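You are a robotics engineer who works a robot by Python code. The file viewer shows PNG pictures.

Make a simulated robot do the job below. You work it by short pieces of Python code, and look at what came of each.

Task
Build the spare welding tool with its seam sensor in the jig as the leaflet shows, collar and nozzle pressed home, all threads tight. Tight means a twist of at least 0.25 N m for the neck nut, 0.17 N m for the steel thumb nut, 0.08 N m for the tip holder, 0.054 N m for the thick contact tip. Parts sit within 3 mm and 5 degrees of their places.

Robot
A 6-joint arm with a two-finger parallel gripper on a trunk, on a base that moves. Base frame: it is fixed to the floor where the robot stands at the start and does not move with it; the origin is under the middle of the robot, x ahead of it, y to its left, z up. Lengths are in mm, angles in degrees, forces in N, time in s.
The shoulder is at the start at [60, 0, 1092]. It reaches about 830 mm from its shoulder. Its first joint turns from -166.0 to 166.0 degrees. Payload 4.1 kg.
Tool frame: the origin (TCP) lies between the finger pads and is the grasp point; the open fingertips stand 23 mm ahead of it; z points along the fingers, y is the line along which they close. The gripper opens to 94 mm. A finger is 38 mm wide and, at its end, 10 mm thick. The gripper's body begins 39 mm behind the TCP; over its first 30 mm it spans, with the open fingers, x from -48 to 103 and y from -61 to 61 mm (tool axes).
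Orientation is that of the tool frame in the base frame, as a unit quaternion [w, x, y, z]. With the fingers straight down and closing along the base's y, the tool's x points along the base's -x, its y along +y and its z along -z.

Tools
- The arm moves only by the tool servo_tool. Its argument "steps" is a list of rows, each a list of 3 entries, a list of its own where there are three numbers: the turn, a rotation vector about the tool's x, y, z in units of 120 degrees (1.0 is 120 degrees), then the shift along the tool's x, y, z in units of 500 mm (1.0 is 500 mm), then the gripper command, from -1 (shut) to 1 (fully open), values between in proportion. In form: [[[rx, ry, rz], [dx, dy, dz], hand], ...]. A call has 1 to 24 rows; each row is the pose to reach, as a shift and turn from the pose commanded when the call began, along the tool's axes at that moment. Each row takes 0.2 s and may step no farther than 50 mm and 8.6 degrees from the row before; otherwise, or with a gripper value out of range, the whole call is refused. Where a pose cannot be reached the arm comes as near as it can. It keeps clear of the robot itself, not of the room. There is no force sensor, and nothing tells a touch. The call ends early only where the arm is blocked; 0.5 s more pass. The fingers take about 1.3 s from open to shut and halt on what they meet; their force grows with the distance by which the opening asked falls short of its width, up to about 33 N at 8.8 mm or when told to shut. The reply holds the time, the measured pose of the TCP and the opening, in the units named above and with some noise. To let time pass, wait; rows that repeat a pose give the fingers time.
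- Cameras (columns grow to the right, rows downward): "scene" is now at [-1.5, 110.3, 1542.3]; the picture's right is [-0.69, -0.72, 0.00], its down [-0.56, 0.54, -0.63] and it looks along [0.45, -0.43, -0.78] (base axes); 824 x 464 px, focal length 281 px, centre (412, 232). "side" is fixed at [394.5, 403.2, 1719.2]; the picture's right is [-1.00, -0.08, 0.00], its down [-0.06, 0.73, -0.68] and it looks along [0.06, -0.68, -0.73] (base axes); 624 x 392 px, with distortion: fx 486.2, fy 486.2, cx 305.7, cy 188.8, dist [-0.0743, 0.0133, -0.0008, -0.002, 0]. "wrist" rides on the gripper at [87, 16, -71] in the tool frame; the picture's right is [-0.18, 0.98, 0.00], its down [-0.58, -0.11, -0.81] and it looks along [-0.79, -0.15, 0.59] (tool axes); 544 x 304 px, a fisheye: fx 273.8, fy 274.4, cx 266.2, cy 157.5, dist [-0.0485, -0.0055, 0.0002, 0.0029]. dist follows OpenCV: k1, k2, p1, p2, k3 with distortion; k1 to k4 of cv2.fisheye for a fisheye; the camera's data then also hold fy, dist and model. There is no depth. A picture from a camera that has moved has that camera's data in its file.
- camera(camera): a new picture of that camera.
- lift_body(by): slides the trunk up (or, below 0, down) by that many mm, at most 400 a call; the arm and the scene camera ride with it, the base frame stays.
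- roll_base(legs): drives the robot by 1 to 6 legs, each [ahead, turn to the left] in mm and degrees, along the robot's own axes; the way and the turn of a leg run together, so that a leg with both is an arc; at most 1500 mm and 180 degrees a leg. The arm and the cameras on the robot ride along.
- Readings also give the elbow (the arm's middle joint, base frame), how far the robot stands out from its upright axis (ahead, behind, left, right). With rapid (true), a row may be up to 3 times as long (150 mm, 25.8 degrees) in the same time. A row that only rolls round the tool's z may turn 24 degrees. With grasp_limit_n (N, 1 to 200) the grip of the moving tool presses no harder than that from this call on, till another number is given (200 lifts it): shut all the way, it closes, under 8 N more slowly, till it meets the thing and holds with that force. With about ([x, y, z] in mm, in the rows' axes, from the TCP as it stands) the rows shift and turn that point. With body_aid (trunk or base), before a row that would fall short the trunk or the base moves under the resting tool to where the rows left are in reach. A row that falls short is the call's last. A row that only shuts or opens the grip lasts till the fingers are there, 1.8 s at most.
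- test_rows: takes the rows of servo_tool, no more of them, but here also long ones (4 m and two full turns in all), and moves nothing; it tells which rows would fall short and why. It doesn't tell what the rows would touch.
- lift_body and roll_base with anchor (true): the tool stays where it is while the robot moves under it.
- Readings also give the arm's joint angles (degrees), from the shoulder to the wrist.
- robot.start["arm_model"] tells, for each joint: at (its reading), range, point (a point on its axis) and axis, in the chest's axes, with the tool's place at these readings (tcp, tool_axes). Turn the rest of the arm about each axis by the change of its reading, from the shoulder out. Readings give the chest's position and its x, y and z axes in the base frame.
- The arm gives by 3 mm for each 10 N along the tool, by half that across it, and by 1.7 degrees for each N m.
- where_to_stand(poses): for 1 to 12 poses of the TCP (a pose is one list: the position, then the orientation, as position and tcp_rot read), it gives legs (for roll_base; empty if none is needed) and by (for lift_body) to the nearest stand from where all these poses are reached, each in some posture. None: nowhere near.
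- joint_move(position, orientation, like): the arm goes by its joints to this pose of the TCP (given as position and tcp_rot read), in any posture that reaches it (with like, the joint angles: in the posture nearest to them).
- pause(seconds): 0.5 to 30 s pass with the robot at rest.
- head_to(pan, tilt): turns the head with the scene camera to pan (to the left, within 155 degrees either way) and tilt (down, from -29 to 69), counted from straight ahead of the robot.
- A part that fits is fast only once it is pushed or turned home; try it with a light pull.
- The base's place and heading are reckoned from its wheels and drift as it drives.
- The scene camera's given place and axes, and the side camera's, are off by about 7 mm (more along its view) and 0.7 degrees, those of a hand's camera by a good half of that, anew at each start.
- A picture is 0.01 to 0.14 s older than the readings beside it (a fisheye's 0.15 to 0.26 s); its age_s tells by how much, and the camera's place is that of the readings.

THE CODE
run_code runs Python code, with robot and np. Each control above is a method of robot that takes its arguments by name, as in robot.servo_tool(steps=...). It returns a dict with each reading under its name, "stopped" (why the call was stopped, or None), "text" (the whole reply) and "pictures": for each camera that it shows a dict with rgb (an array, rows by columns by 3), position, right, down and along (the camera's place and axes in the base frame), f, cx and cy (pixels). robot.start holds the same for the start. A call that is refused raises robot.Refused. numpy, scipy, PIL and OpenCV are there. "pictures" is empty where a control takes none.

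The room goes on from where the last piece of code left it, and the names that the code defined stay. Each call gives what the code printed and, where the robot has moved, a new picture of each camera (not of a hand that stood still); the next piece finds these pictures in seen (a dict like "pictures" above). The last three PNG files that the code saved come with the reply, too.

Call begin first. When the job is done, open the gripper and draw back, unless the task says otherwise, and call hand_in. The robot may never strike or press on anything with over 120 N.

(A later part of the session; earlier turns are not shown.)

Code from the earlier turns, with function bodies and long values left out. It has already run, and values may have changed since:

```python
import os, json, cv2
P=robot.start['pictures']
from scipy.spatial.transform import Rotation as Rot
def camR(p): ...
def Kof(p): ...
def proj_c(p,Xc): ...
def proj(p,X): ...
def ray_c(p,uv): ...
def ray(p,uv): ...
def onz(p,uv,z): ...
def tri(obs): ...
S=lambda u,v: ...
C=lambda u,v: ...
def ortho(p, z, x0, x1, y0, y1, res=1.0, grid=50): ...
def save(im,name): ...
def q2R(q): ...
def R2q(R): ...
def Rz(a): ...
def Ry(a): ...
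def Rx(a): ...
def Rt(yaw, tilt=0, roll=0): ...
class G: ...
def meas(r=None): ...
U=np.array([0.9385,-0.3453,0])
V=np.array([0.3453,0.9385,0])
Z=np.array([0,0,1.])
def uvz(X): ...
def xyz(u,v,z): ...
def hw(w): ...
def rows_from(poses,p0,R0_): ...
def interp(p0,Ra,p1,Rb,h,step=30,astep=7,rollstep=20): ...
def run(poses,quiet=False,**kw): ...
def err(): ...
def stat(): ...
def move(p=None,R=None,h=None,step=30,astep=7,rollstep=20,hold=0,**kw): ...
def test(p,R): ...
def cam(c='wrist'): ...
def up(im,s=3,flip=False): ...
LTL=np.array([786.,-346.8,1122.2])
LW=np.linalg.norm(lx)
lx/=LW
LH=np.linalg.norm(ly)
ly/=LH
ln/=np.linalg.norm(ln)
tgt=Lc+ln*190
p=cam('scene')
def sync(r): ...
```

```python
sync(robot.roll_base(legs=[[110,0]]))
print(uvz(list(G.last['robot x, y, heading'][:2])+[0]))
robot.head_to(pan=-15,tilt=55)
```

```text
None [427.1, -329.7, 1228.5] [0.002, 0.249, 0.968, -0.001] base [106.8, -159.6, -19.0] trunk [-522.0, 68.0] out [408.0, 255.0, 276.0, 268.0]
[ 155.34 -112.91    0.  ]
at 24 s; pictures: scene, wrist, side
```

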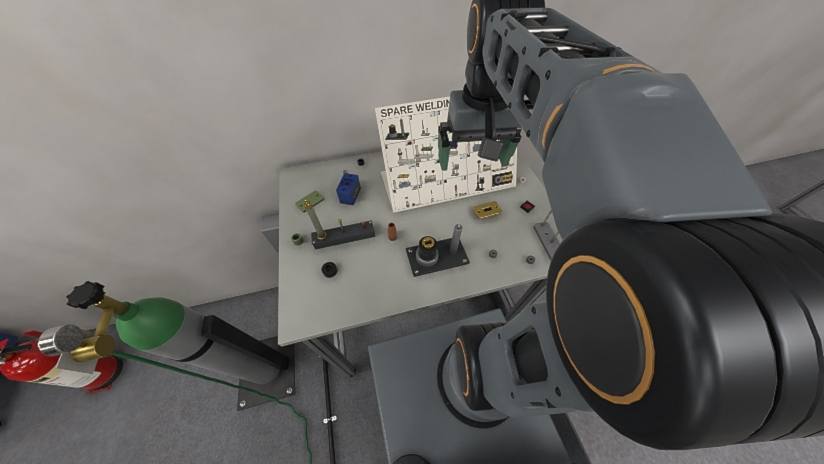

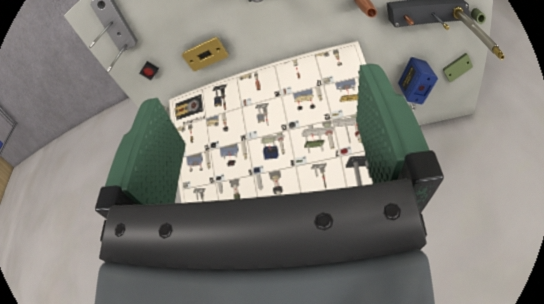

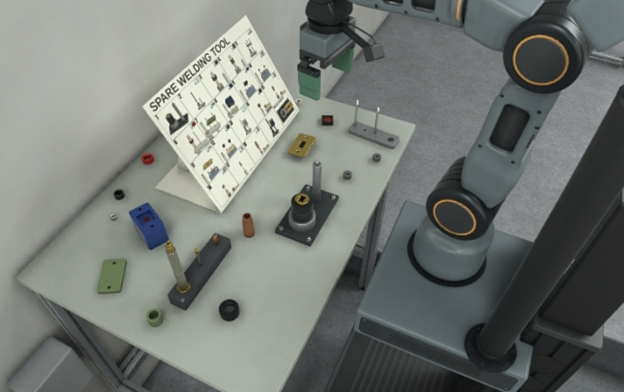

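```python
def snap(settle=0.5):
    if settle: G.last=robot.pause(seconds=settle)
    p=cam(); p['tp'],p['tR']=meas(); p['w']=G.last['width']; p['t']=G.last['t']; return p
def rect(p,O,ex,ey,x0,x1,y0,y1,res,interp=cv2.INTER_CUBIC):
    xs=np.arange(x0,x1,res); ys=np.arange(y0,y1,res); X,Y=np.meshgrid(xs,ys)
    W=O+X.reshape(-1,1)*ex+Y.reshape(-1,1)*ey
    uv=proj(p,W).astype(np.float32)
    return cv2.remap(p['rgb'],uv[:,0].reshape(X.shape),uv[:,1].reshape(X.shape),interp)
G.lv=[]
for a,b in [(0.25,0.25),(0.75,0.25),(0.75,0.5),(0.25,0.5)]:
    X=LTL+lx*LW*a+ly*LH*b+ln*130
    move(X,Rt(-20,10)); G.lv.append(snap())
ims=[rect(p,LTL,lx,ly,-20,440,-20,320,0.5) for p in G.lv]
save(np.vstack([np.hstack(ims[:2]),np.hstack(ims[2:][::-1])]),'w.png')
```

```text
t 25.7 pos [609.5, -396.8, 1120.0] err [-0.09 -2.74 -0.41] rot [ 0.02  0.56 -0.24] w 93.9 j [7.3, 19.3, 0.0, 90.3, 1.0, 60.8, -6.7]
t 28.0 pos [539.0, -590.5, 1117.1] err [ 0.16 -0.54 -3.66] rot [ 0.2   0.29 -0.22] w 93.9 j [30.2, 32.1, 0.0, 71.8, 5.0, 67.7, -30.7]
t 29.6 pos [505.5, -579.5, 1053.4] err [ 0.88 -1.54 -2.19] rot [ 0.07  0.2  -0.23] w 93.9 j [32.2, 29.2, 0.0, 87.5, 6.0, 55.1, -34.1]
t 31.8 pos [575.9, -385.9, 1053.9] err [ 0.53 -3.84 -1.34] rot [-0.11  0.46 -0.25] w 93.9 j [7.9, 17.2, 0.0, 105.3, 1.2, 47.9, -7.5]
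at 32 s; pictures: scene, wrist, side, w.png
```

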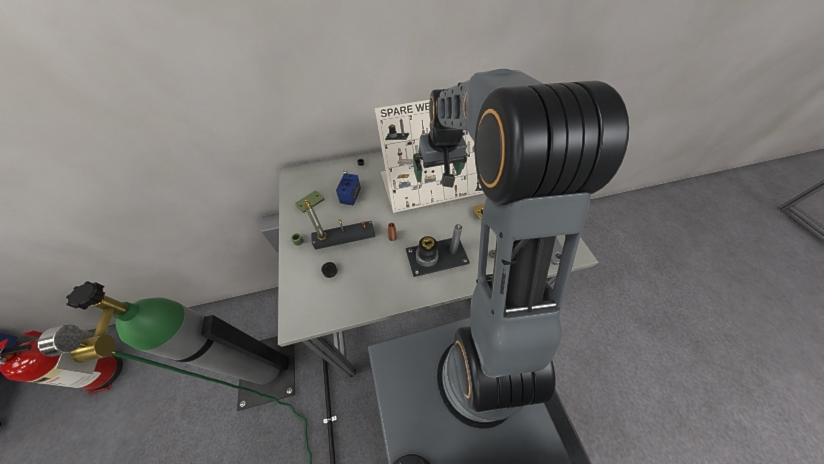

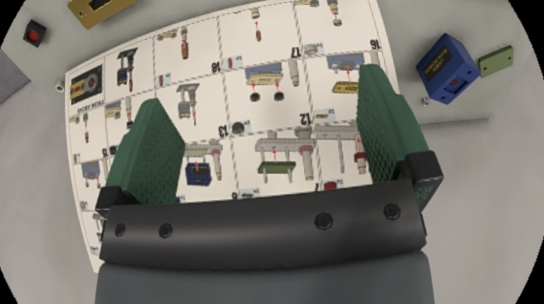

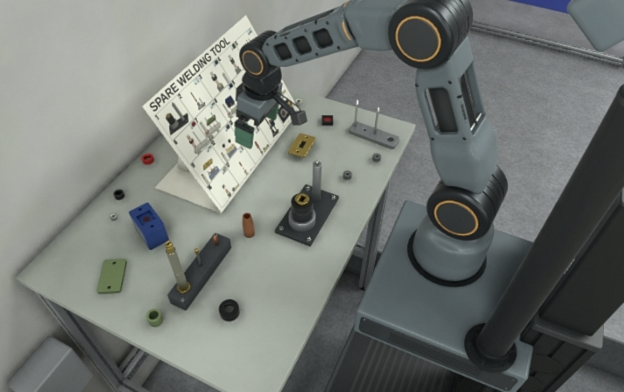

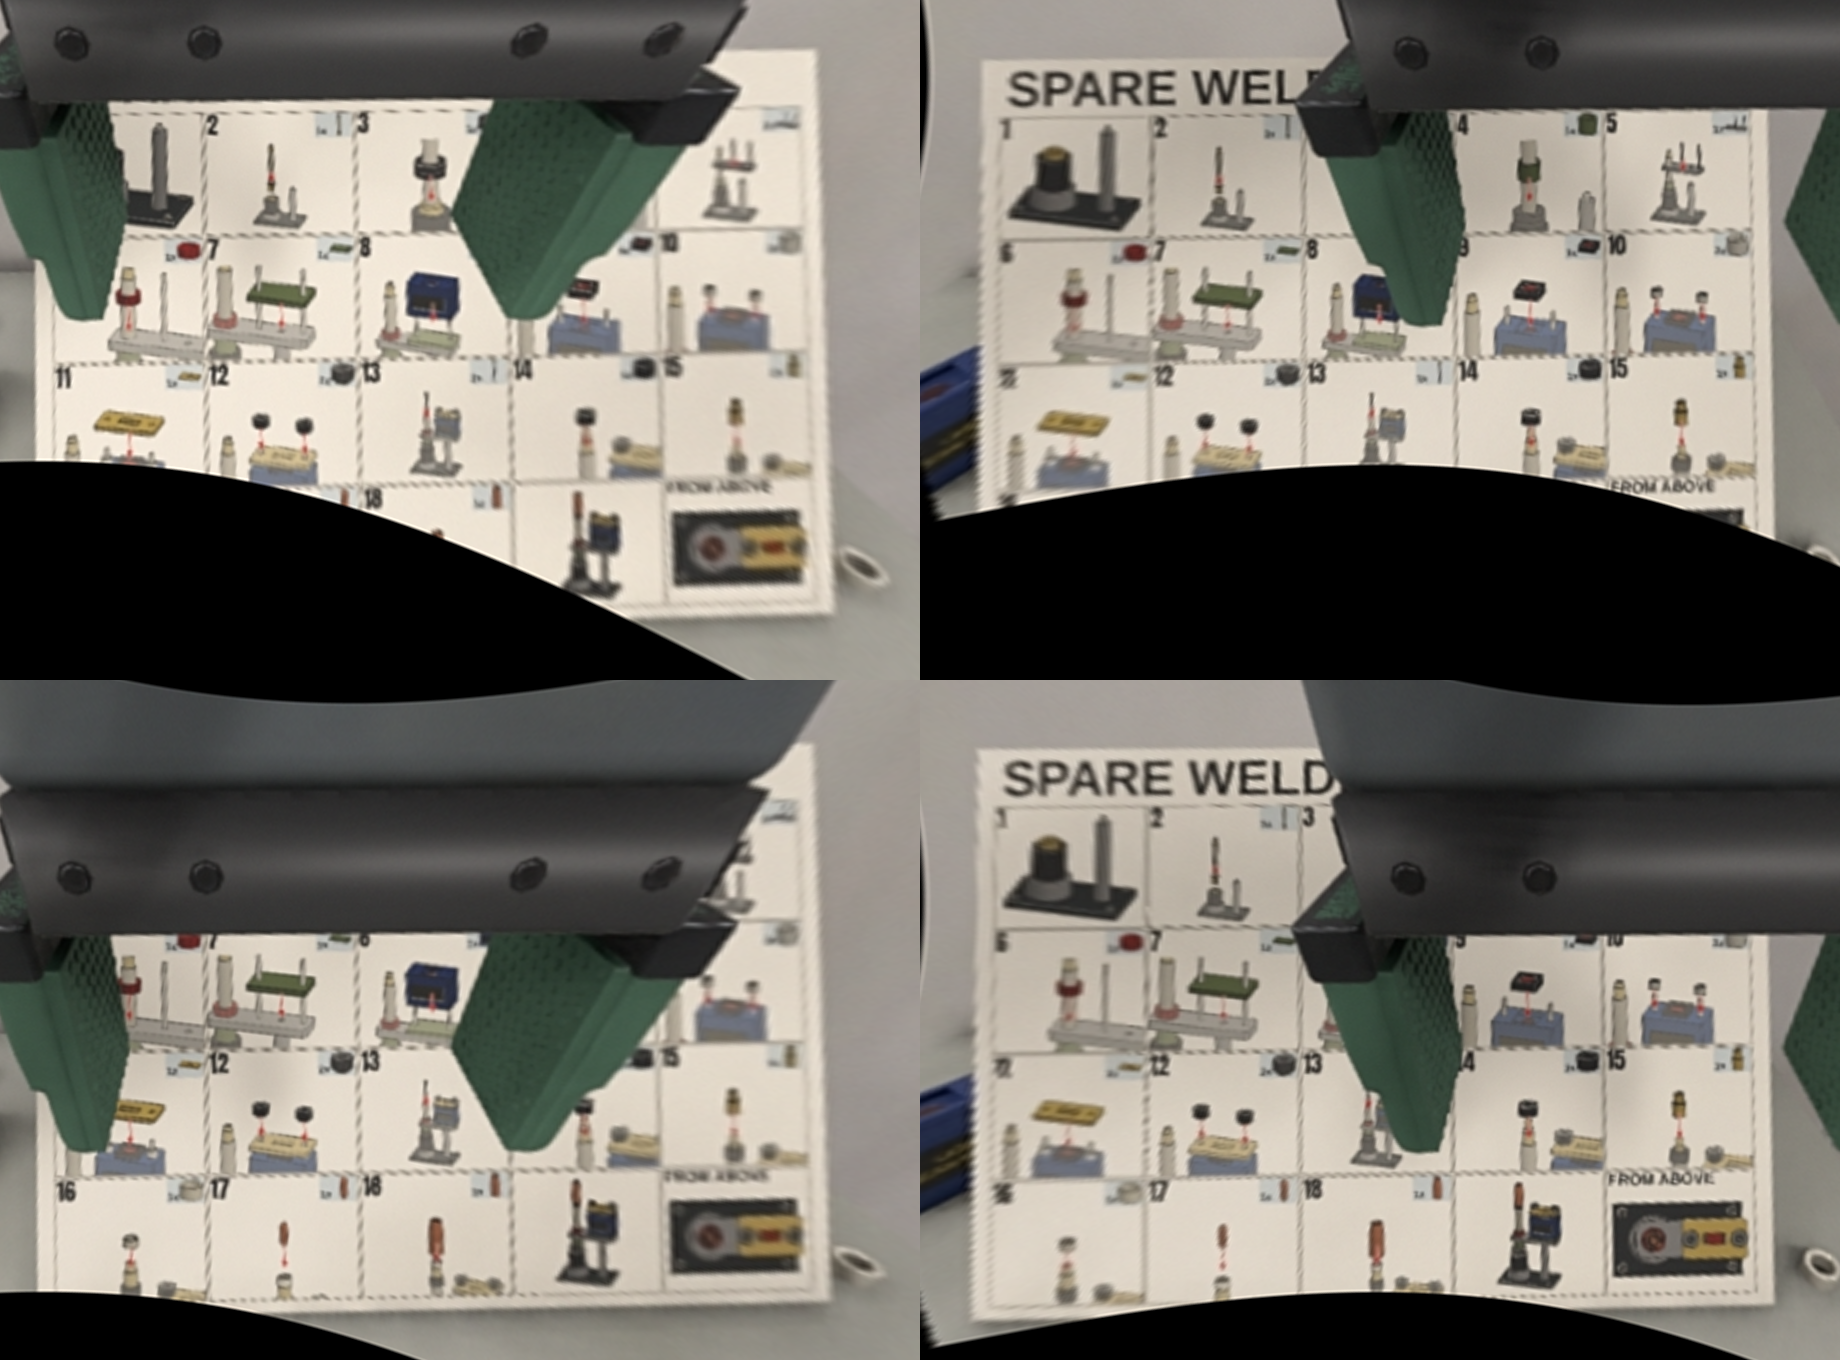

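```python
def back(p,px,py,x0=-20,y0=-20,res=0.5):
    W=LTL+(x0+px*res)*lx+(y0+py*res)*ly; return proj(p,W)[0]
obs={'c(4,2)':[(0,660,353),(1,1605-920,355),(2,1607-920,1045-680),(3,659,1042-680)],
     'c(1,2)':[(0,207,362),(1,1150-920,363),(2,1149-920,1051-680),(3,207,1051-680)],
     'c(2,3)':[(0,361,487),(2,1301-920,1177-680),(3,361,1176-680)],
     'TR':[(0,817,49),(3,813,744-680)],'TL':[(1,982-920,61),(2,977-920,749-680)],'BR':[(0,835,614),(2,1774-920,1304-680),(3,832,1301-680)]}
XX={}
for k,o in obs.items():
    X,e=tri([(G.lv[i],back(G.lv[i],a,b)) for i,a,b in o]); XX[k]=X
    print(k,X,e,[(X-LTL)@a for a in (lx,ly,ln)])
```

```text
c(4,2) [ 614.54 -630.93  972.76] [0.36 0.72 1.05 0.66] [np.float64(325.2284661655892), np.float64(163.55127477327804), np.float64(-16.349014532089328)]
c(1,2) [ 692.82 -402.34  970.29] [0.28 0.11 0.16 0.11] [np.float64(83.63005324373468), np.float64(166.56322153720876), np.float64(-13.831299437754346)]
c(2,3) [ 634.16 -467.64  913.53] [0.53 0.53 0.07] [np.float64(164.8765410846354), np.float64(232.57439880507366), np.float64(-12.674597238254774)]
TR [ 665.23 -747.15 1113.01] [0.37 0.36] [np.float64(417.5553336303211), np.float64(-0.9615543233374813), np.float64(-24.385140610135064)]
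TL [ 799.48 -341.83 1109.31] [0.46 0.44] [np.float64(-9.273675782518726), np.float64(5.876420812552004), np.float64(-15.858337489764537)]
BR [ 519.12 -690.66  856.15] [0.43 0.75 0.36] [np.float64(413.6175456113513), np.float64(299.6145889243207), np.float64(-12.426621359038794)]
at 32 s; pictures: none, as the robot has not moved
```

```python
A=np.array(list(XX.values())); c=A.mean(0); n=np.linalg.svd(A-c)[2][2]; n*=np.sign(n@ln); ln=n
lx=XX['TR']-XX['TL']; lx-=ln*(lx@ln); lx/=np.linalg.norm(lx); ly=np.cross(lx,ln); LTL=XX['TL']-ln*((XX['TL']-c)@ln)
for k,X in XX.items(): print(k,np.array([(X-LTL)@a for a in (lx,ly,ln)]))
CAMT=np.array([87,16,-71.])
G.pan={}
def panel_pose(i,j,tilt=10,dist=172):
    X=LTL+lx*(10+81.5*(j+.5))+ly*(30+66*(i+.5))
    R=Rt(-18.5,tilt); d=R@np.array([-np.sin(np.radians(44)),-0.11,np.cos(np.radians(44))]); d/=np.linalg.norm(d)
    Cc=X-d*dist/(-d@ln); return Cc-R@CAMT,R
for i in range(4):
    for j in (range(5) if i%2==0 else range(4,-1,-1)):
        p,R=panel_pose(i,j)
        tipc=min((p+R@np.array([-19,s*57,23])-LTL)@ln for s in (-1,1)); cz=(p+R@CAMT)
        if j==0: print(i,j,uvz(p),tipc,uvz(cz))
        assert tipc>25
        move(p,R,quiet=True); G.pan[i,j]=snap()
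def panel_im(i,j,res=0.14):
    return rect(G.pan[i,j],LTL,lx,ly,10+81.5*j-3,10+81.5*(j+1)+3,30+66*i-3,30+66*(i+1)+3,res,cv2.INTER_LANCZOS4)
def sheet(idx,name,nc=3):
    ims=[panel_im(k//5,k%5) for k in idx]; h=min(a.shape[0] for a in ims); w=min(a.shape[1] for a in ims); ims=[a[:h,:w] for a in ims]
    while len(ims)%nc: ims.append(ims[0]*0)
    save(np.vstack([np.hstack(ims[k:k+nc]) for k in range(0,len(ims),nc)]),name)
sheet(range(0,6),'a.png'); sheet(range(6,12),'b.png'); sheet(range(12,20),'c.png')
stat()
```

```text
c(4,2) [331.39 163.12   0.33]
c(1,2) [ 89.76 162.18  -0.94]
c(2,3) [169.7  229.54  -0.8 ]
TR [426.99   0.    -0.66]
TL [-0.   -0.    1.13]
BR [417.08 300.69   0.94]
0 0 [ 796.67  -95.24 1101.91] 29.892104836067556 [ 698.23  -82.15 1156.73]
1 0 [ 762.66  -96.84 1045.37] 29.892104836067645 [ 664.22  -83.76 1100.19]
2 0 [728.64 -98.44 988.84] 29.89210483606767 [ 630.2   -85.36 1043.65]
3 0 [ 694.63 -100.05  932.3 ] 29.892104836067663 [596.19 -86.96 987.12]
t 63.5 pos [626.5, -305.8, 930.8] err [ 9.15 27.94 -1.5 ] rot [ 0.03 -0.   -0.33] w 93.9 j [-3.9, 32.9, 0.0, 106.1, -1.0, 31.1, 4.4]
at 63 s; pictures: scene, wrist, side, a.png, b.png, c.png
```

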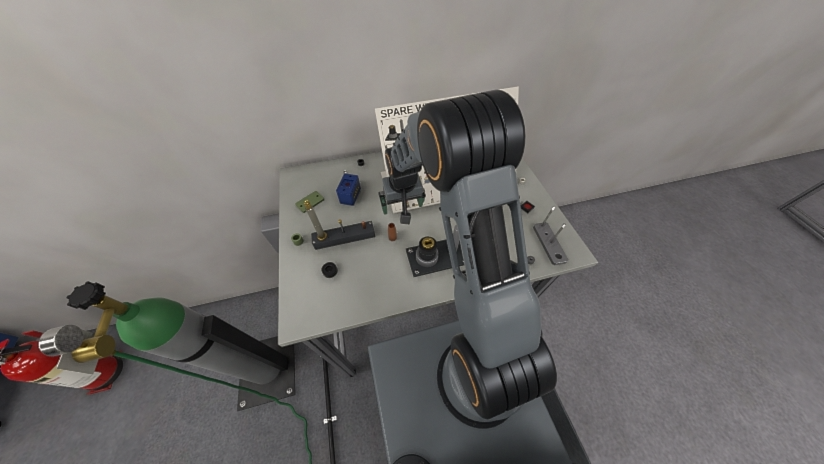

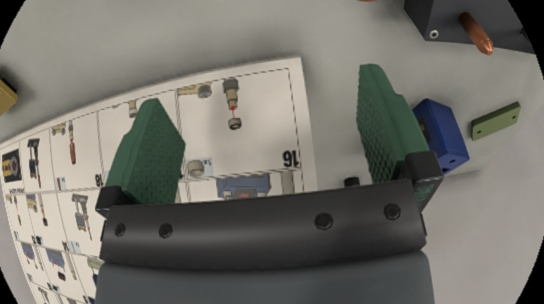

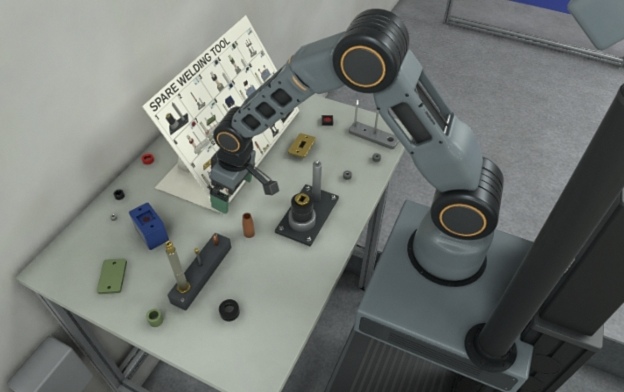

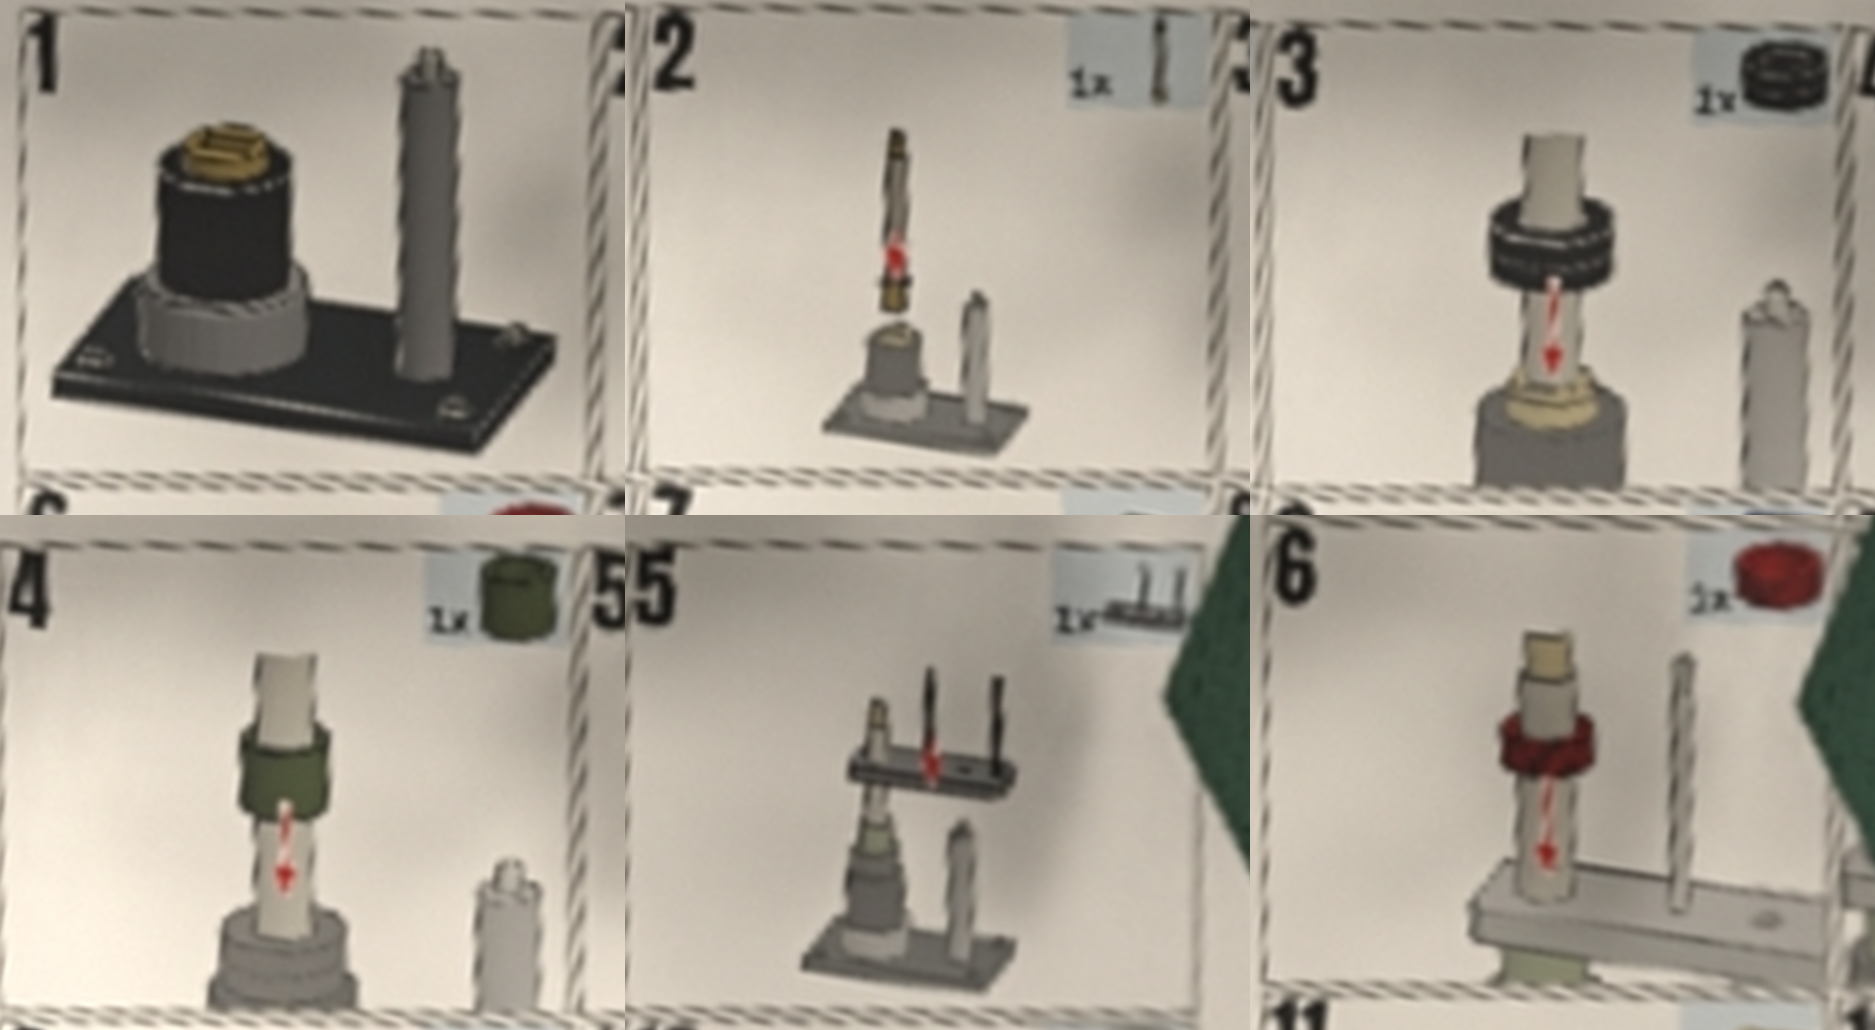

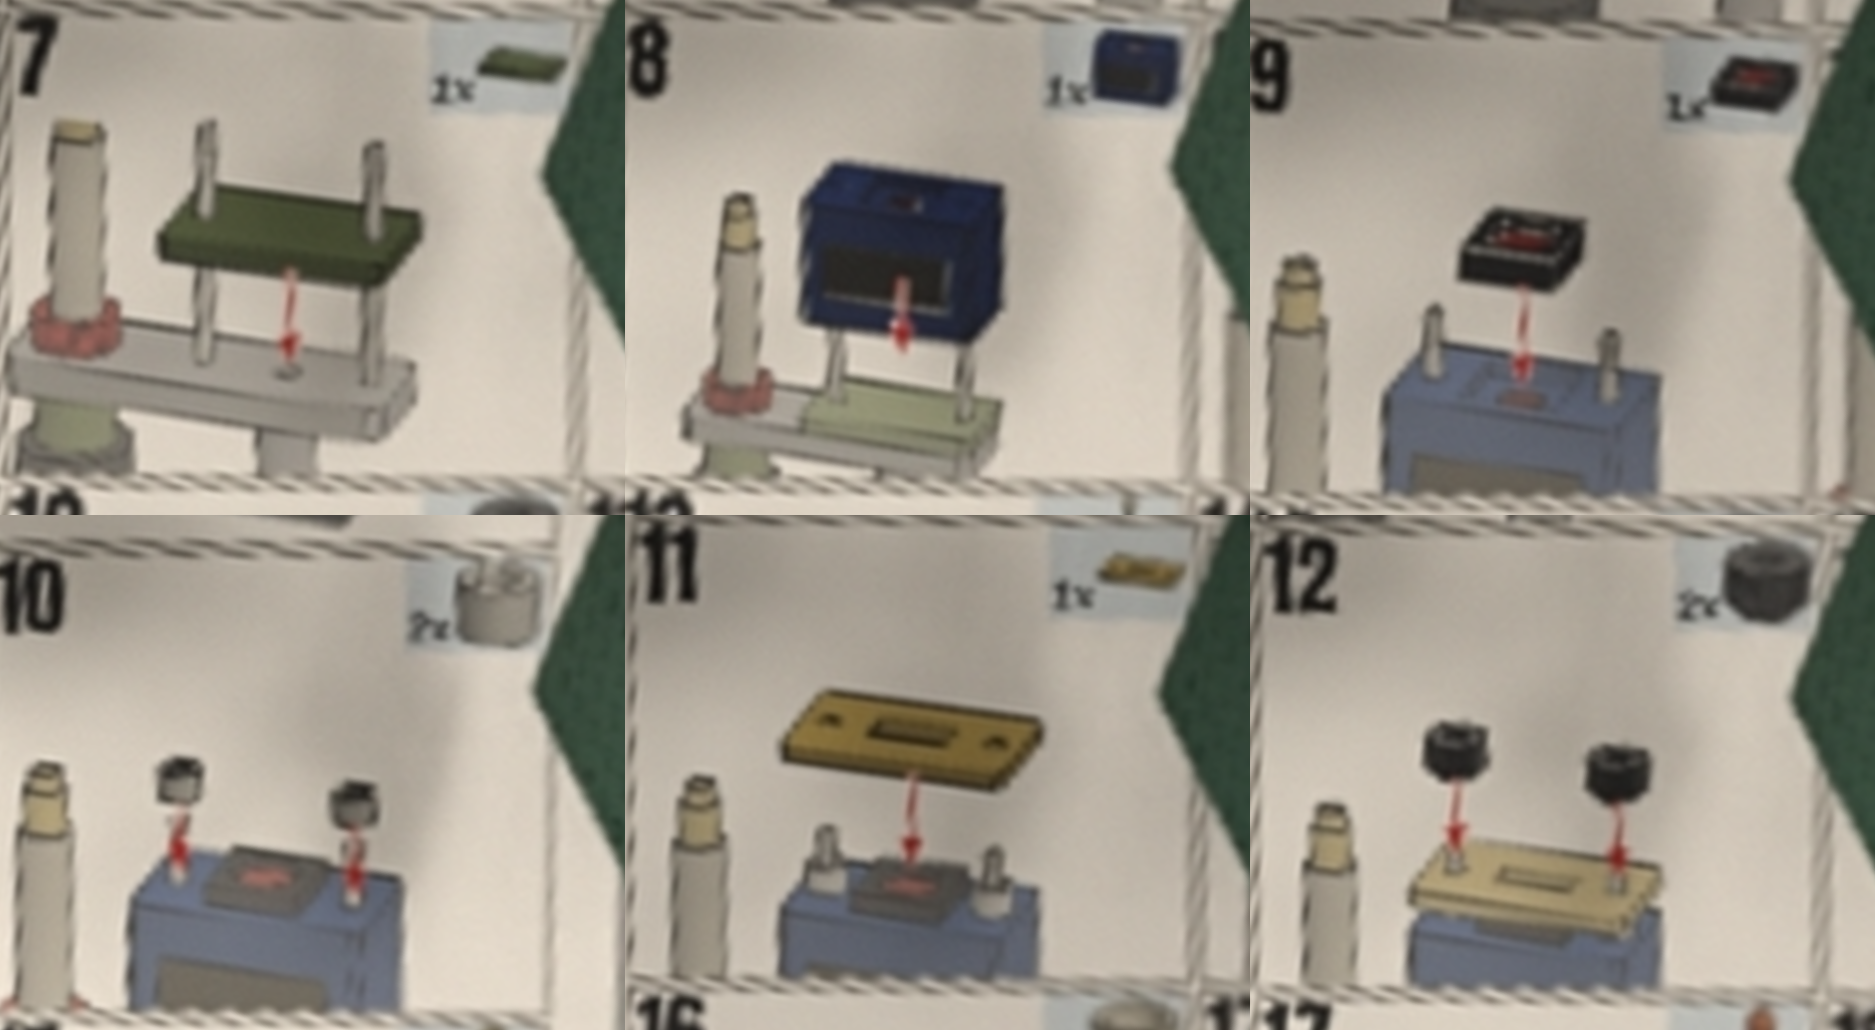

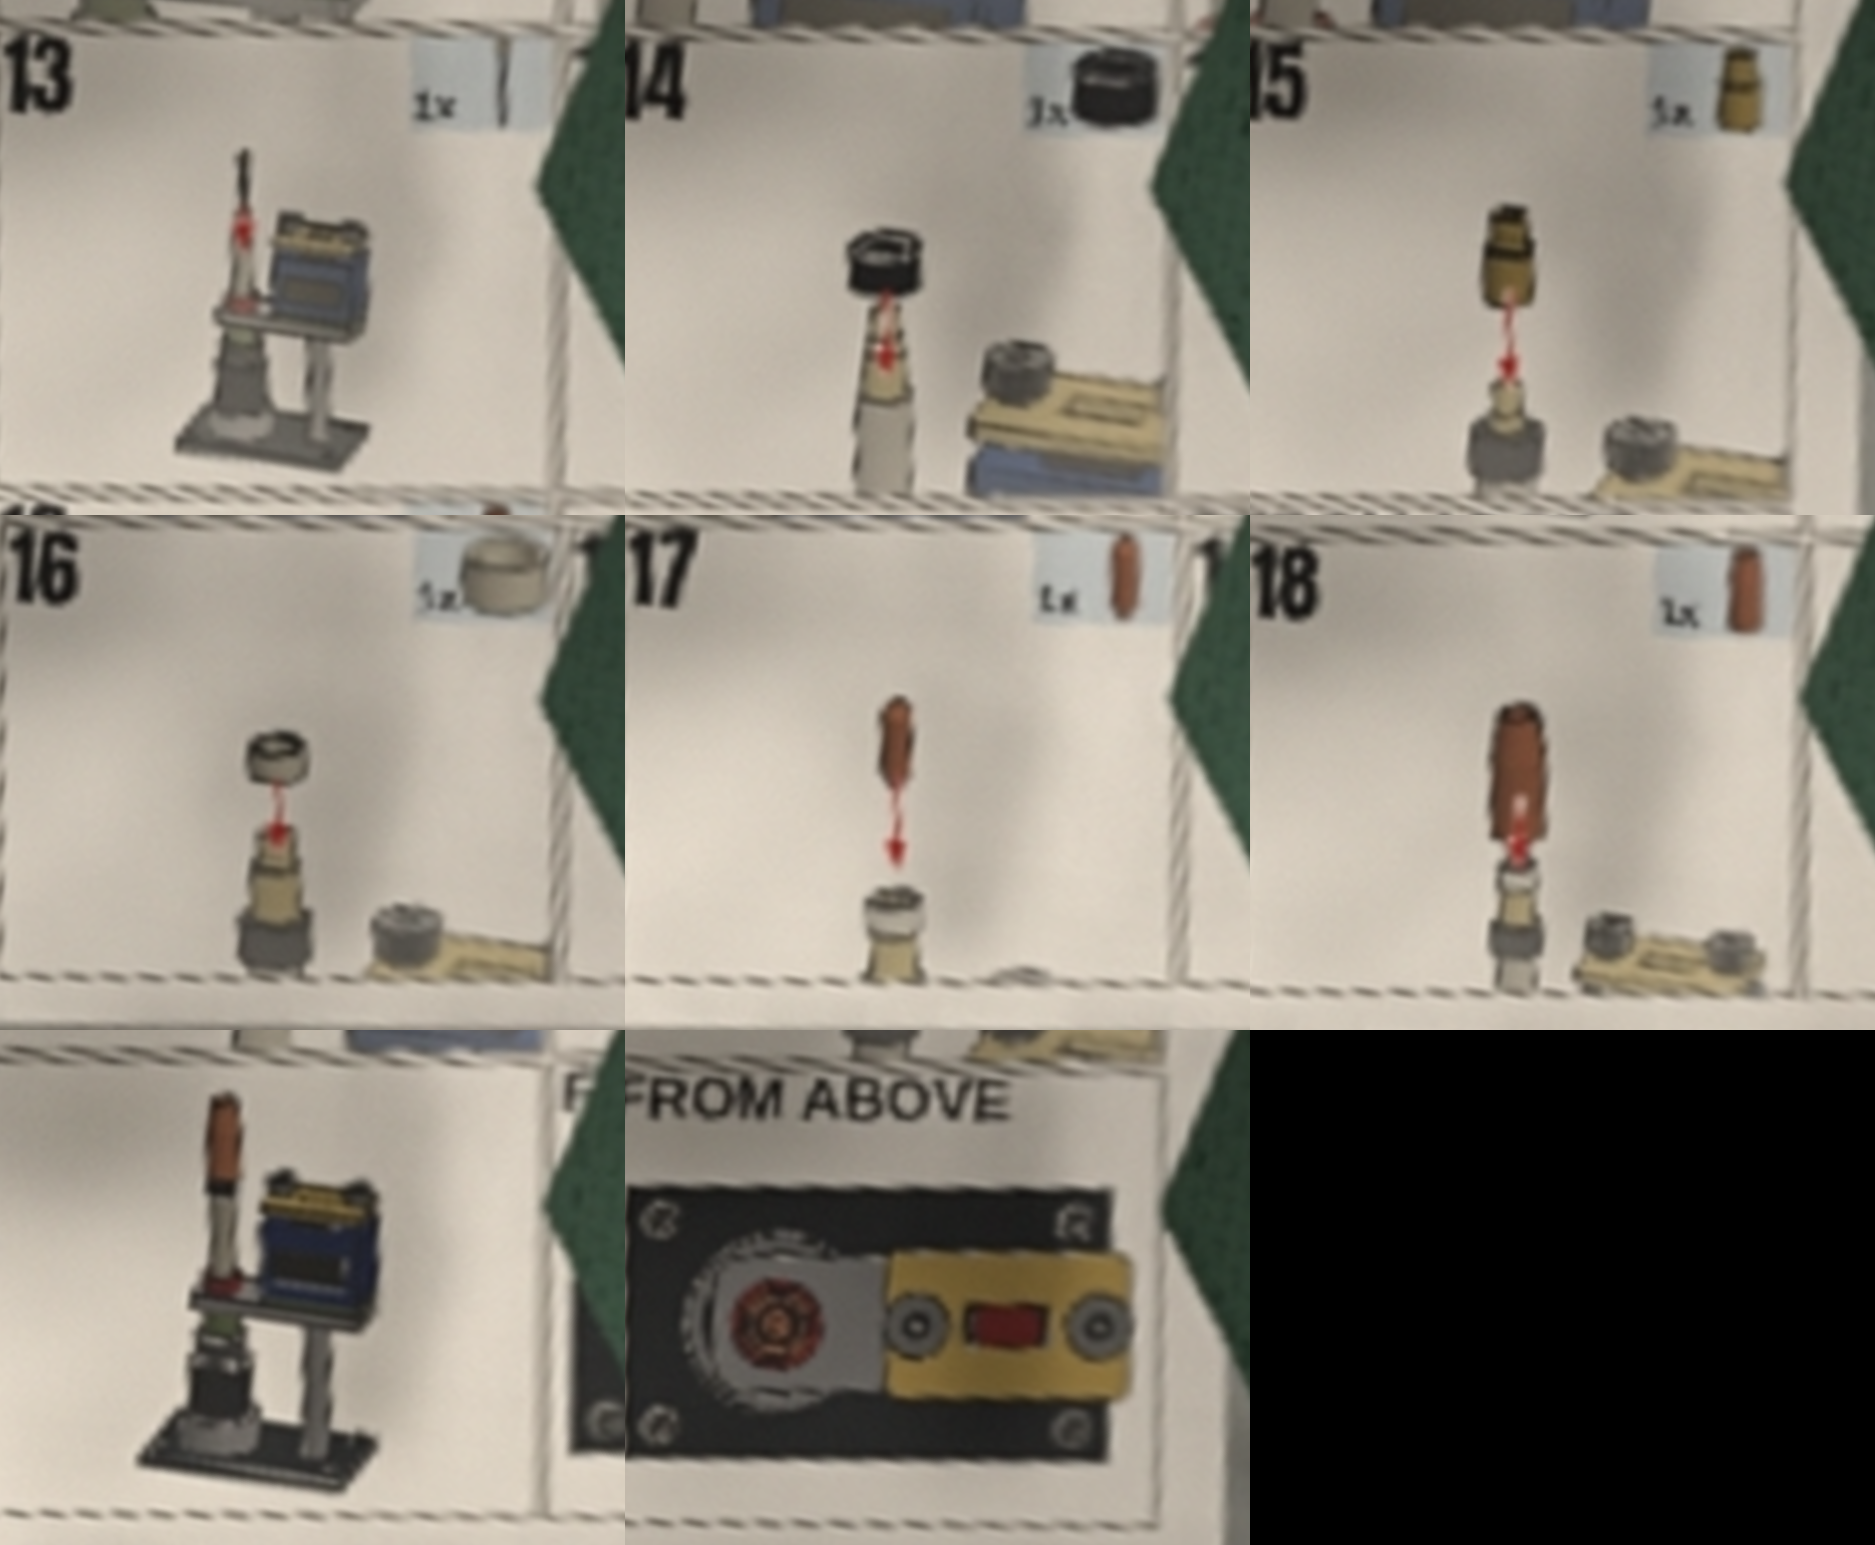

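```python
for t,p,R,pm,q,w in G.log[-26:]:
    print(t,p,np.array(pm)-p,Rot.from_matrix(q2R(q)@R.T).as_rotvec(degrees=True))
for k,p in G.pan.items(): print(k,p['t'],p['tp']-panel_pose(*k)[0])
G.p,G.R=meas()
move(G.p+np.array([-30,10,150]))
```

```text
10.6 [ 400. -380. 1200.] [ 2.4  0.2 -0.4] [-0.03  0.06  0.  ]
13.2 [ 360.  -60. 1230.] [-1.6  0.1 -2.6] [-0.35 -0.08 -0.21]
25.7 [ 609.59 -394.06 1120.41] [-0.09 -2.74 -0.41] [ 0.02  0.56 -0.24]
28.0 [ 538.84 -589.96 1120.76] [ 0.16 -0.54 -3.66] [ 0.2   0.29 -0.22]
29.6 [ 504.62 -577.96 1055.59] [ 0.88 -1.54 -2.19] [ 0.07  0.2  -0.23]
31.8 [ 575.37 -382.06 1055.24] [ 0.53 -3.84 -1.34] [-0.11  0.46 -0.25]
33.8 [ 714.78 -364.47 1101.91] [-0.58 -3.23 -3.21] [-0.05  0.24 -0.34]
35.3 [ 688.88 -441.74 1102.79] [ 1.42 -4.16 -2.39] [ 0.13 -0.02 -0.21]
36.8 [ 662.98 -519.01 1103.67] [ 1.62 -3.39 -1.37] [ 0.16  0.09 -0.32]
38.3 [ 637.08 -596.28 1104.55] [ 1.32 -2.82 -0.45] [ 0.16  0.09 -0.32]
39.7 [ 611.18 -673.55 1105.43] [ 7.82 29.75 -2.13] [ 0.12 -0.02 -0.09]
41.6 [ 578.7  -663.31 1048.9 ] [ 9.4  29.11 -1.7 ] [ 0.04 -0.01 -0.44]
43.2 [ 604.6  -586.04 1048.02] [ 9.3  27.94 -1.32] [ 0.04 -0.01 -0.44]
44.7 [ 630.5  -508.77 1047.14] [10.1  27.57 -1.44] [ 0.04 -0.01 -0.44]
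46.2 [ 656.4  -431.5  1046.26] [10.7  28.7   0.34] [ 0.04 -0.01 -0.44]
47.7 [ 682.3  -354.23 1045.37] [10.2  25.73 -3.57] [ 0.04 -0.01 -0.44]
49.1 [ 649.83 -343.98  988.84] [ 9.67 27.78 -1.34] [ 0.02 -0.12 -0.44]
50.7 [ 623.93 -421.25  989.72] [10.07 27.25 -2.82] [ 0.13 -0.02 -0.21]
52.2 [ 598.03 -498.52  990.6 ] [ 9.07 28.42 -0.5 ] [ 0.13 -0.02 -0.21]
53.8 [ 572.13 -575.79  991.48] [10.67 27.19 -2.28] [ 0.03 -0.   -0.33]
55.4 [ 546.23 -653.06  992.36] [ 9.27 29.26 -2.26] [ 0.13 -0.02 -0.21]
56.9 [ 513.75 -642.82  935.83] [ 9.65 29.12  0.77] [ 0.   -0.12 -0.21]
58.4 [ 539.65 -565.55  934.94] [ 8.75 27.95 -1.04] [ 0.03 -0.   -0.33]
60.0 [ 565.55 -488.28  934.06] [ 8.35 28.78 -0.56] [ 0.03 -0.   -0.33]
61.5 [ 591.45 -411.01  933.18] [ 8.25 29.31 -1.48] [ 0.03 -0.   -0.33]
63.0 [ 617.35 -333.74  932.3 ] [ 9.35 28.04 -1.6 ] [ 0.03 -0.   -0.33]
(0, 0) 34.3 [-0.58 -1.93 -3.81]
(0, 1) 35.8 [ 1.52 -3.86 -2.39]
(0, 2) 37.3 [ 1.42 -2.89 -1.57]
(0, 3) 38.8 [ 1.12 -2.82 -0.25]
(0, 4) 40.2 [10.12 29.75 -1.93]
(1, 4) 42.1 [ 9.5  29.21 -1.8 ]
(1, 3) 43.7 [ 9.7  28.04 -1.02]
(1, 2) 45.2 [10.1  27.27 -1.44]
(1, 1) 46.7 [10.5  28.4   0.24]
(1, 0) 48.2 [ 9.9  25.43 -3.37]
(2, 0) 49.6 [ 9.77 27.28 -1.84]
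(2, 1) 51.2 [10.27 27.65 -2.62]
(2, 2) 52.7 [ 9.37 28.52 -0.5 ]
(2, 3) 54.3 [10.77 27.49 -2.18]
(2, 4) 55.9 [ 9.07 29.46 -1.96]
(3, 4) 57.4 [ 8.75 28.72  0.07]
(3, 3) 58.9 [ 8.75 27.75 -0.94]
(3, 2) 60.5 [ 8.15 28.58 -0.76]
(3, 1) 62.0 [ 7.75 28.91 -1.48]
(3, 0) 63.5 [ 9.15 27.94 -1.5 ]
t 65.1 pos [596.4, -297.1, 1079.2] err [-0.1 -1.3 -1.6] rot [0. 0. 0.] w 93.9 j [-4.0, 13.1, 0.0, 106.4, -0.7, 50.4, 4.0]
at 65 s; pictures: scene, wrist, side
```

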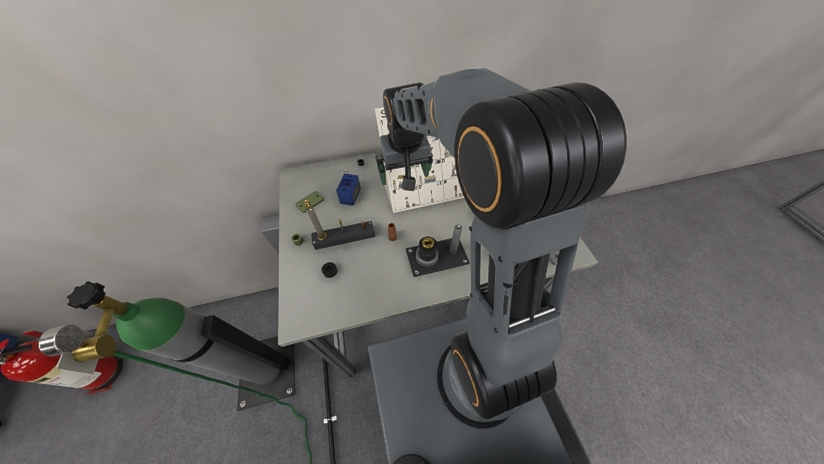

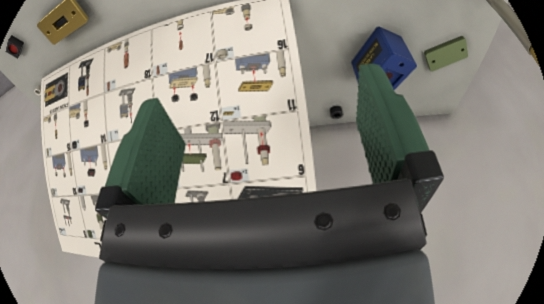

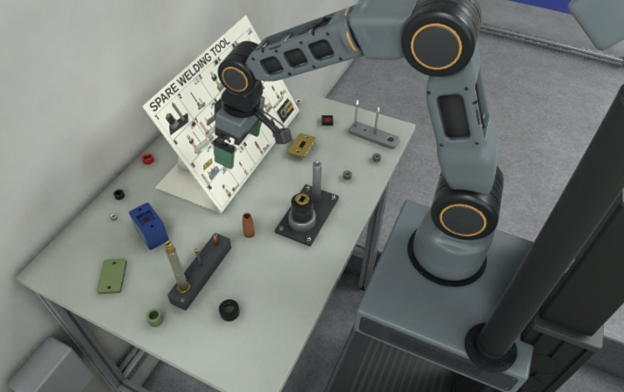

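```python
print(G.last['text']); print(G.last.keys())
NORMAL=set(G.last.keys())
def run(poses,quiet=False,tol=7,**kw):
    i=0; r=None
    while i<len(poses):
        ch=[]
        for q in poses[i:i+24]:
            if ch and np.linalg.norm(Rot.from_matrix(G.R.T@q[1]).as_rotvec(degrees=True))>118: break
            if ch and np.abs(G.R.T@(q[0]-G.p)).max()>495: break
            ch.append(q)
        r=robot.servo_tool(steps=rows_from(ch,G.p,G.R),**kw); G.last=r; i+=len(ch)
        G.p,G.R,G.h=np.array(ch[-1][0],float),ch[-1][1],ch[-1][2]
        G.log.append((r['t'],G.p.copy(),G.R.copy(),r['position'],r['tcp_rot'],r['width']))
        ex=set(r.keys())-NORMAL
        if ex: print('EXTRA',{k:r[k] for k in ex})
        e,a=err()
        if r['stopped'] or np.linalg.norm(e)>tol or np.linalg.norm(a)>5 or 'short' in r['text']:
            print('STOPPED:',r['stopped'],e,a); print(r['text']); G.p,G.R=meas(r); raise RuntimeError('stopped')
    if not quiet: stat()
    return r
move(xyz(600,-60,1100),Rt(-20))
p0=G.p.copy()
for ax in (U,V,Z):
    out=[]
    for s in [0.5,1,1.5,2,2.5,3,2.5,2,1.5,1,.5,0]:
        move(p0+ax*s,quiet=True); out.append([s]+list(uvz(meas()[0]-p0)))
    print(np.array(out).T)
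stat()
```

```text
t: 65.1
position: [596.4, -297.1, 1079.2]
tcp_rot: [0.086, 0.163, 0.983, -0.014]
width: 93.9
joint angles: [-4.0, 13.1, 0.0, 106.4, -0.7, 50.4, 4.0]
elbow: [266.5, -206.5, 1389.7]
joints allow a turn about the tool's z of: [160.0, -170.0]
trunk travel left (down, up): [-522.0, 68.0]
robot x, y, heading: [106.6, -159.6, -19.0]
stands out: [546.0, 255.0, 274.0, 268.0]
chest position: [108.2, -159.1, 1093.3]
chest axes: [[0.9448, -0.3276, -0.0001], [0.3276, 0.9448, -0.0001], [0.0001, 0.0, 1.0]]
head pan, tilt: [-15.1, 54.9]
dict_keys(['stopped', 'text', 't', 'position', 'tcp_rot', 'width', 'joint angles', 'elbow', "joints allow a turn about the tool's z of", 'trunk travel left (down, up)', 'robot x, y, heading', 'stands out', 'chest position', 'chest axes', 'head pan, tilt', 'pictures'])
t 66.2 pos [543.2, -263.4, 1099.5] err [ 0.82  0.09 -0.5 ] rot [-0.23  0.04  0.3 ] w 93.9 j [-6.5, 6.8, 0.0, 110.5, -0.2, 62.7, 7.1]
[[ 0.5   1.    1.5   2.    2.5   3.    2.5   2.    1.5   1.    0.5   0.  ]
 [ 0.92  1.05  2.09  3.02  3.86  3.86  3.86  2.26  2.36  0.52  0.62  0.42]
 [ 0.44  0.38 -0.41  1.1  -0.3  -0.3  -0.3   1.14  1.18  0.08  0.11  0.36]
 [-0.5  -0.6  -0.7  -1.   -1.7  -1.7  -1.7   0.2   0.1   0.1   0.    0.5 ]]
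[[ 0.5   1.    1.5   2.    2.5   3.    2.5   2.    1.5   1.    0.5   0.  ]
 [ 0.51  0.18  0.14  0.08  0.69  0.71  0.71  0.62  0.89  1.28  1.28  1.22]
 [ 0.39  1.01  1.11  0.98  3.97  4.19  4.19  4.16  2.55  0.04  0.04  0.22]
 [ 0.5  -0.3  -0.3  -0.3   1.    1.    1.    1.   -0.5   0.8   0.7  -0.5 ]]
[[ 0.5   1.    1.5   2.    2.5   3.    2.5   2.    1.5   1.    0.5   0.  ]
 [ 1.22  1.32 -0.38 -0.19  1.27  0.83  0.74  2.27  2.27  2.18  1.55  1.55]
 [ 0.22 -0.06 -0.36 -0.29  0.67  0.4   0.37  0.83  0.83  0.79  0.77  0.77]
 [-0.5   2.2   3.    2.9   2.7   2.4   2.4   0.9   0.9   0.9  -0.4  -0.4 ]]
t 79.8 pos [544.1, -263.3, 1099.6] err [ 1.72  0.19 -0.4 ] rot [-0.21  0.15  0.42] w 93.9 j [-6.6, 6.8, 0.0, 110.3, -0.2, 62.9, 7.2]
at 80 s; pictures: scene, wrist, side
```

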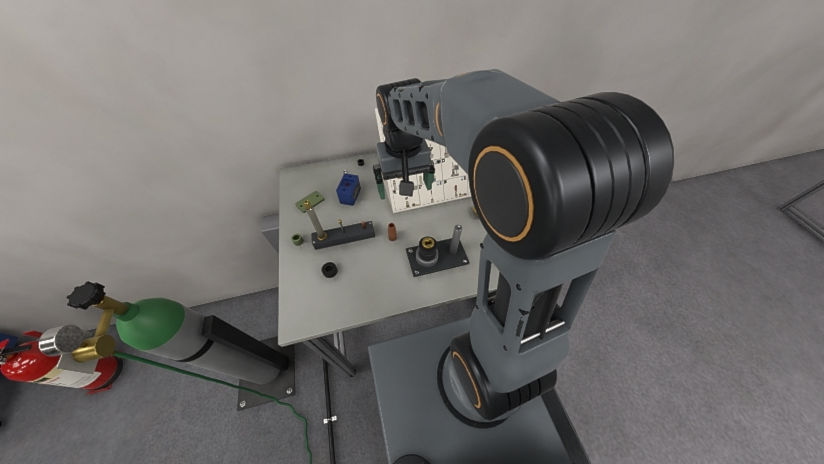

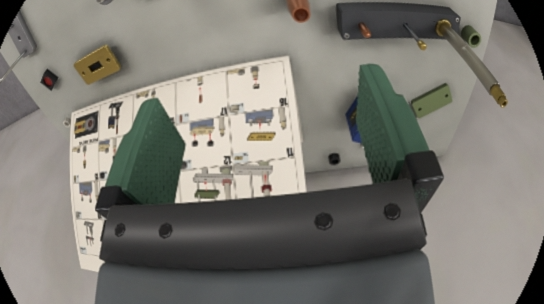

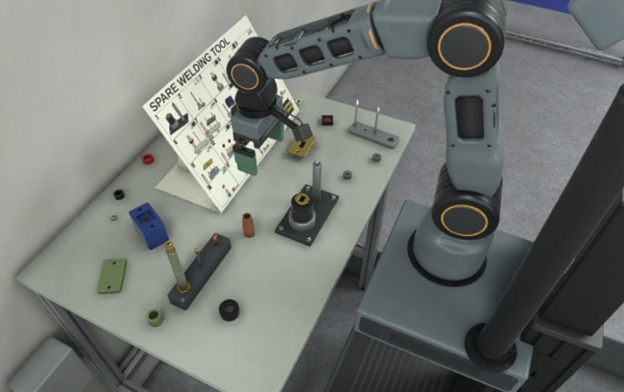

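```python
def e3(): return uvz(meas()[0]-G.p)
for k in range(3):
    move(p0+Z*(8 if k%2==0 else 0),quiet=True); print('move',G.last['t'],e3(),err()[1],G.last['chest position'])
    for i in range(4):
        G.last=robot.pause(seconds=1.0); print('  pause',G.last['t'],e3(),err()[1],G.last['chest position'])
    for i in range(4):
        move(quiet=True); print('  same',G.last['t'],e3(),err()[1],G.last['chest position'])
```

```text
move 80.5 [ 0.19  0.7  -0.3 ] [-0.21  0.15  0.42] [108.3, -159.2, 1093.3]
  pause 81.5 [ 0.09  0.66 -0.4 ] [-0.21  0.15  0.42] [108.1, -159.1, 1093.3]
  pause 82.5 [ 0.09  0.66 -0.4 ] [-0.21  0.15  0.42] [108.1, -159.1, 1093.3]
  pause 83.5 [ 0.09  0.66 -0.4 ] [-0.21  0.15  0.42] [108.1, -159.1, 1093.3]
  pause 84.5 [ 0.09  0.66 -0.4 ] [-0.21  0.15  0.42] [108.1, -159.1, 1093.3]
  same 84.7 [ 0.09  0.66 -0.4 ] [-0.21  0.15  0.42] [108.1, -159.1, 1093.3]
  same 85.0 [ 0.09  0.66 -0.4 ] [-0.21  0.15  0.42] [108.1, -159.1, 1093.3]
  same 85.3 [ 0.09  0.66 -0.4 ] [-0.21  0.15  0.42] [108.1, -159.1, 1093.3]
  same 85.6 [ 0.09  0.66 -0.4 ] [-0.21  0.15  0.42] [108.1, -159.1, 1093.3]
move 86.3 [0.65 1.19 1.3 ] [-0.21  0.15  0.42] [108.0, -159.2, 1093.3]
  pause 87.3 [0.71 1.32 1.5 ] [-0.21  0.15  0.42] [108.1, -159.1, 1093.3]
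  pause 88.3 [0.71 1.32 1.5 ] [-0.21  0.15  0.42] [108.1, -159.1, 1093.3]
  pause 89.3 [0.71 1.32 1.5 ] [-0.21  0.15  0.42] [108.1, -159.1, 1093.3]
  pause 90.3 [0.71 1.32 1.5 ] [-0.21  0.15  0.42] [108.1, -159.1, 1093.3]
  same 90.5 [0.71 1.32 1.5 ] [-0.21  0.15  0.42] [108.1, -159.1, 1093.3]
  same 90.8 [0.71 1.32 1.5 ] [-0.21  0.15  0.42] [108.1, -159.1, 1093.3]
  same 91.1 [0.71 1.32 1.5 ] [-0.21  0.15  0.42] [108.1, -159.1, 1093.3]
  same 91.4 [0.71 1.32 1.5 ] [-0.21  0.15  0.42] [108.1, -159.1, 1093.3]
move 92.0 [ 1.56  0.46 -1.3 ] [-0.21  0.15  0.42] [108.2, -159.1, 1093.3]
  pause 93.0 [ 1.56  0.46 -0.9 ] [-0.21  0.15  0.42] [108.1, -159.1, 1093.3]
  pause 94.0 [ 1.56  0.46 -0.9 ] [-0.21  0.15  0.42] [108.1, -159.1, 1093.3]
  pause 95.0 [ 1.56  0.46 -0.9 ] [-0.21  0.15  0.42] [108.1, -159.1, 1093.3]
  pause 96.0 [ 1.56  0.46 -0.9 ] [-0.21  0.15  0.42] [108.1, -159.1, 1093.3]
  same 96.3 [ 1.56  0.46 -0.9 ] [-0.21  0.15  0.42] [108.1, -159.1, 1093.3]
  same 96.6 [ 1.56  0.46 -0.9 ] [-0.21  0.15  0.42] [108.1, -159.1, 1093.3]
  same 96.9 [ 1.56  0.46 -0.9 ] [-0.21  0.15  0.42] [108.1, -159.1, 1093.3]
  same 97.2 [ 1.56  0.46 -0.9 ] [-0.21  0.15  0.42] [108.1, -159.1, 1093.3]
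at 97 s; pictures: scene, wrist, side
```

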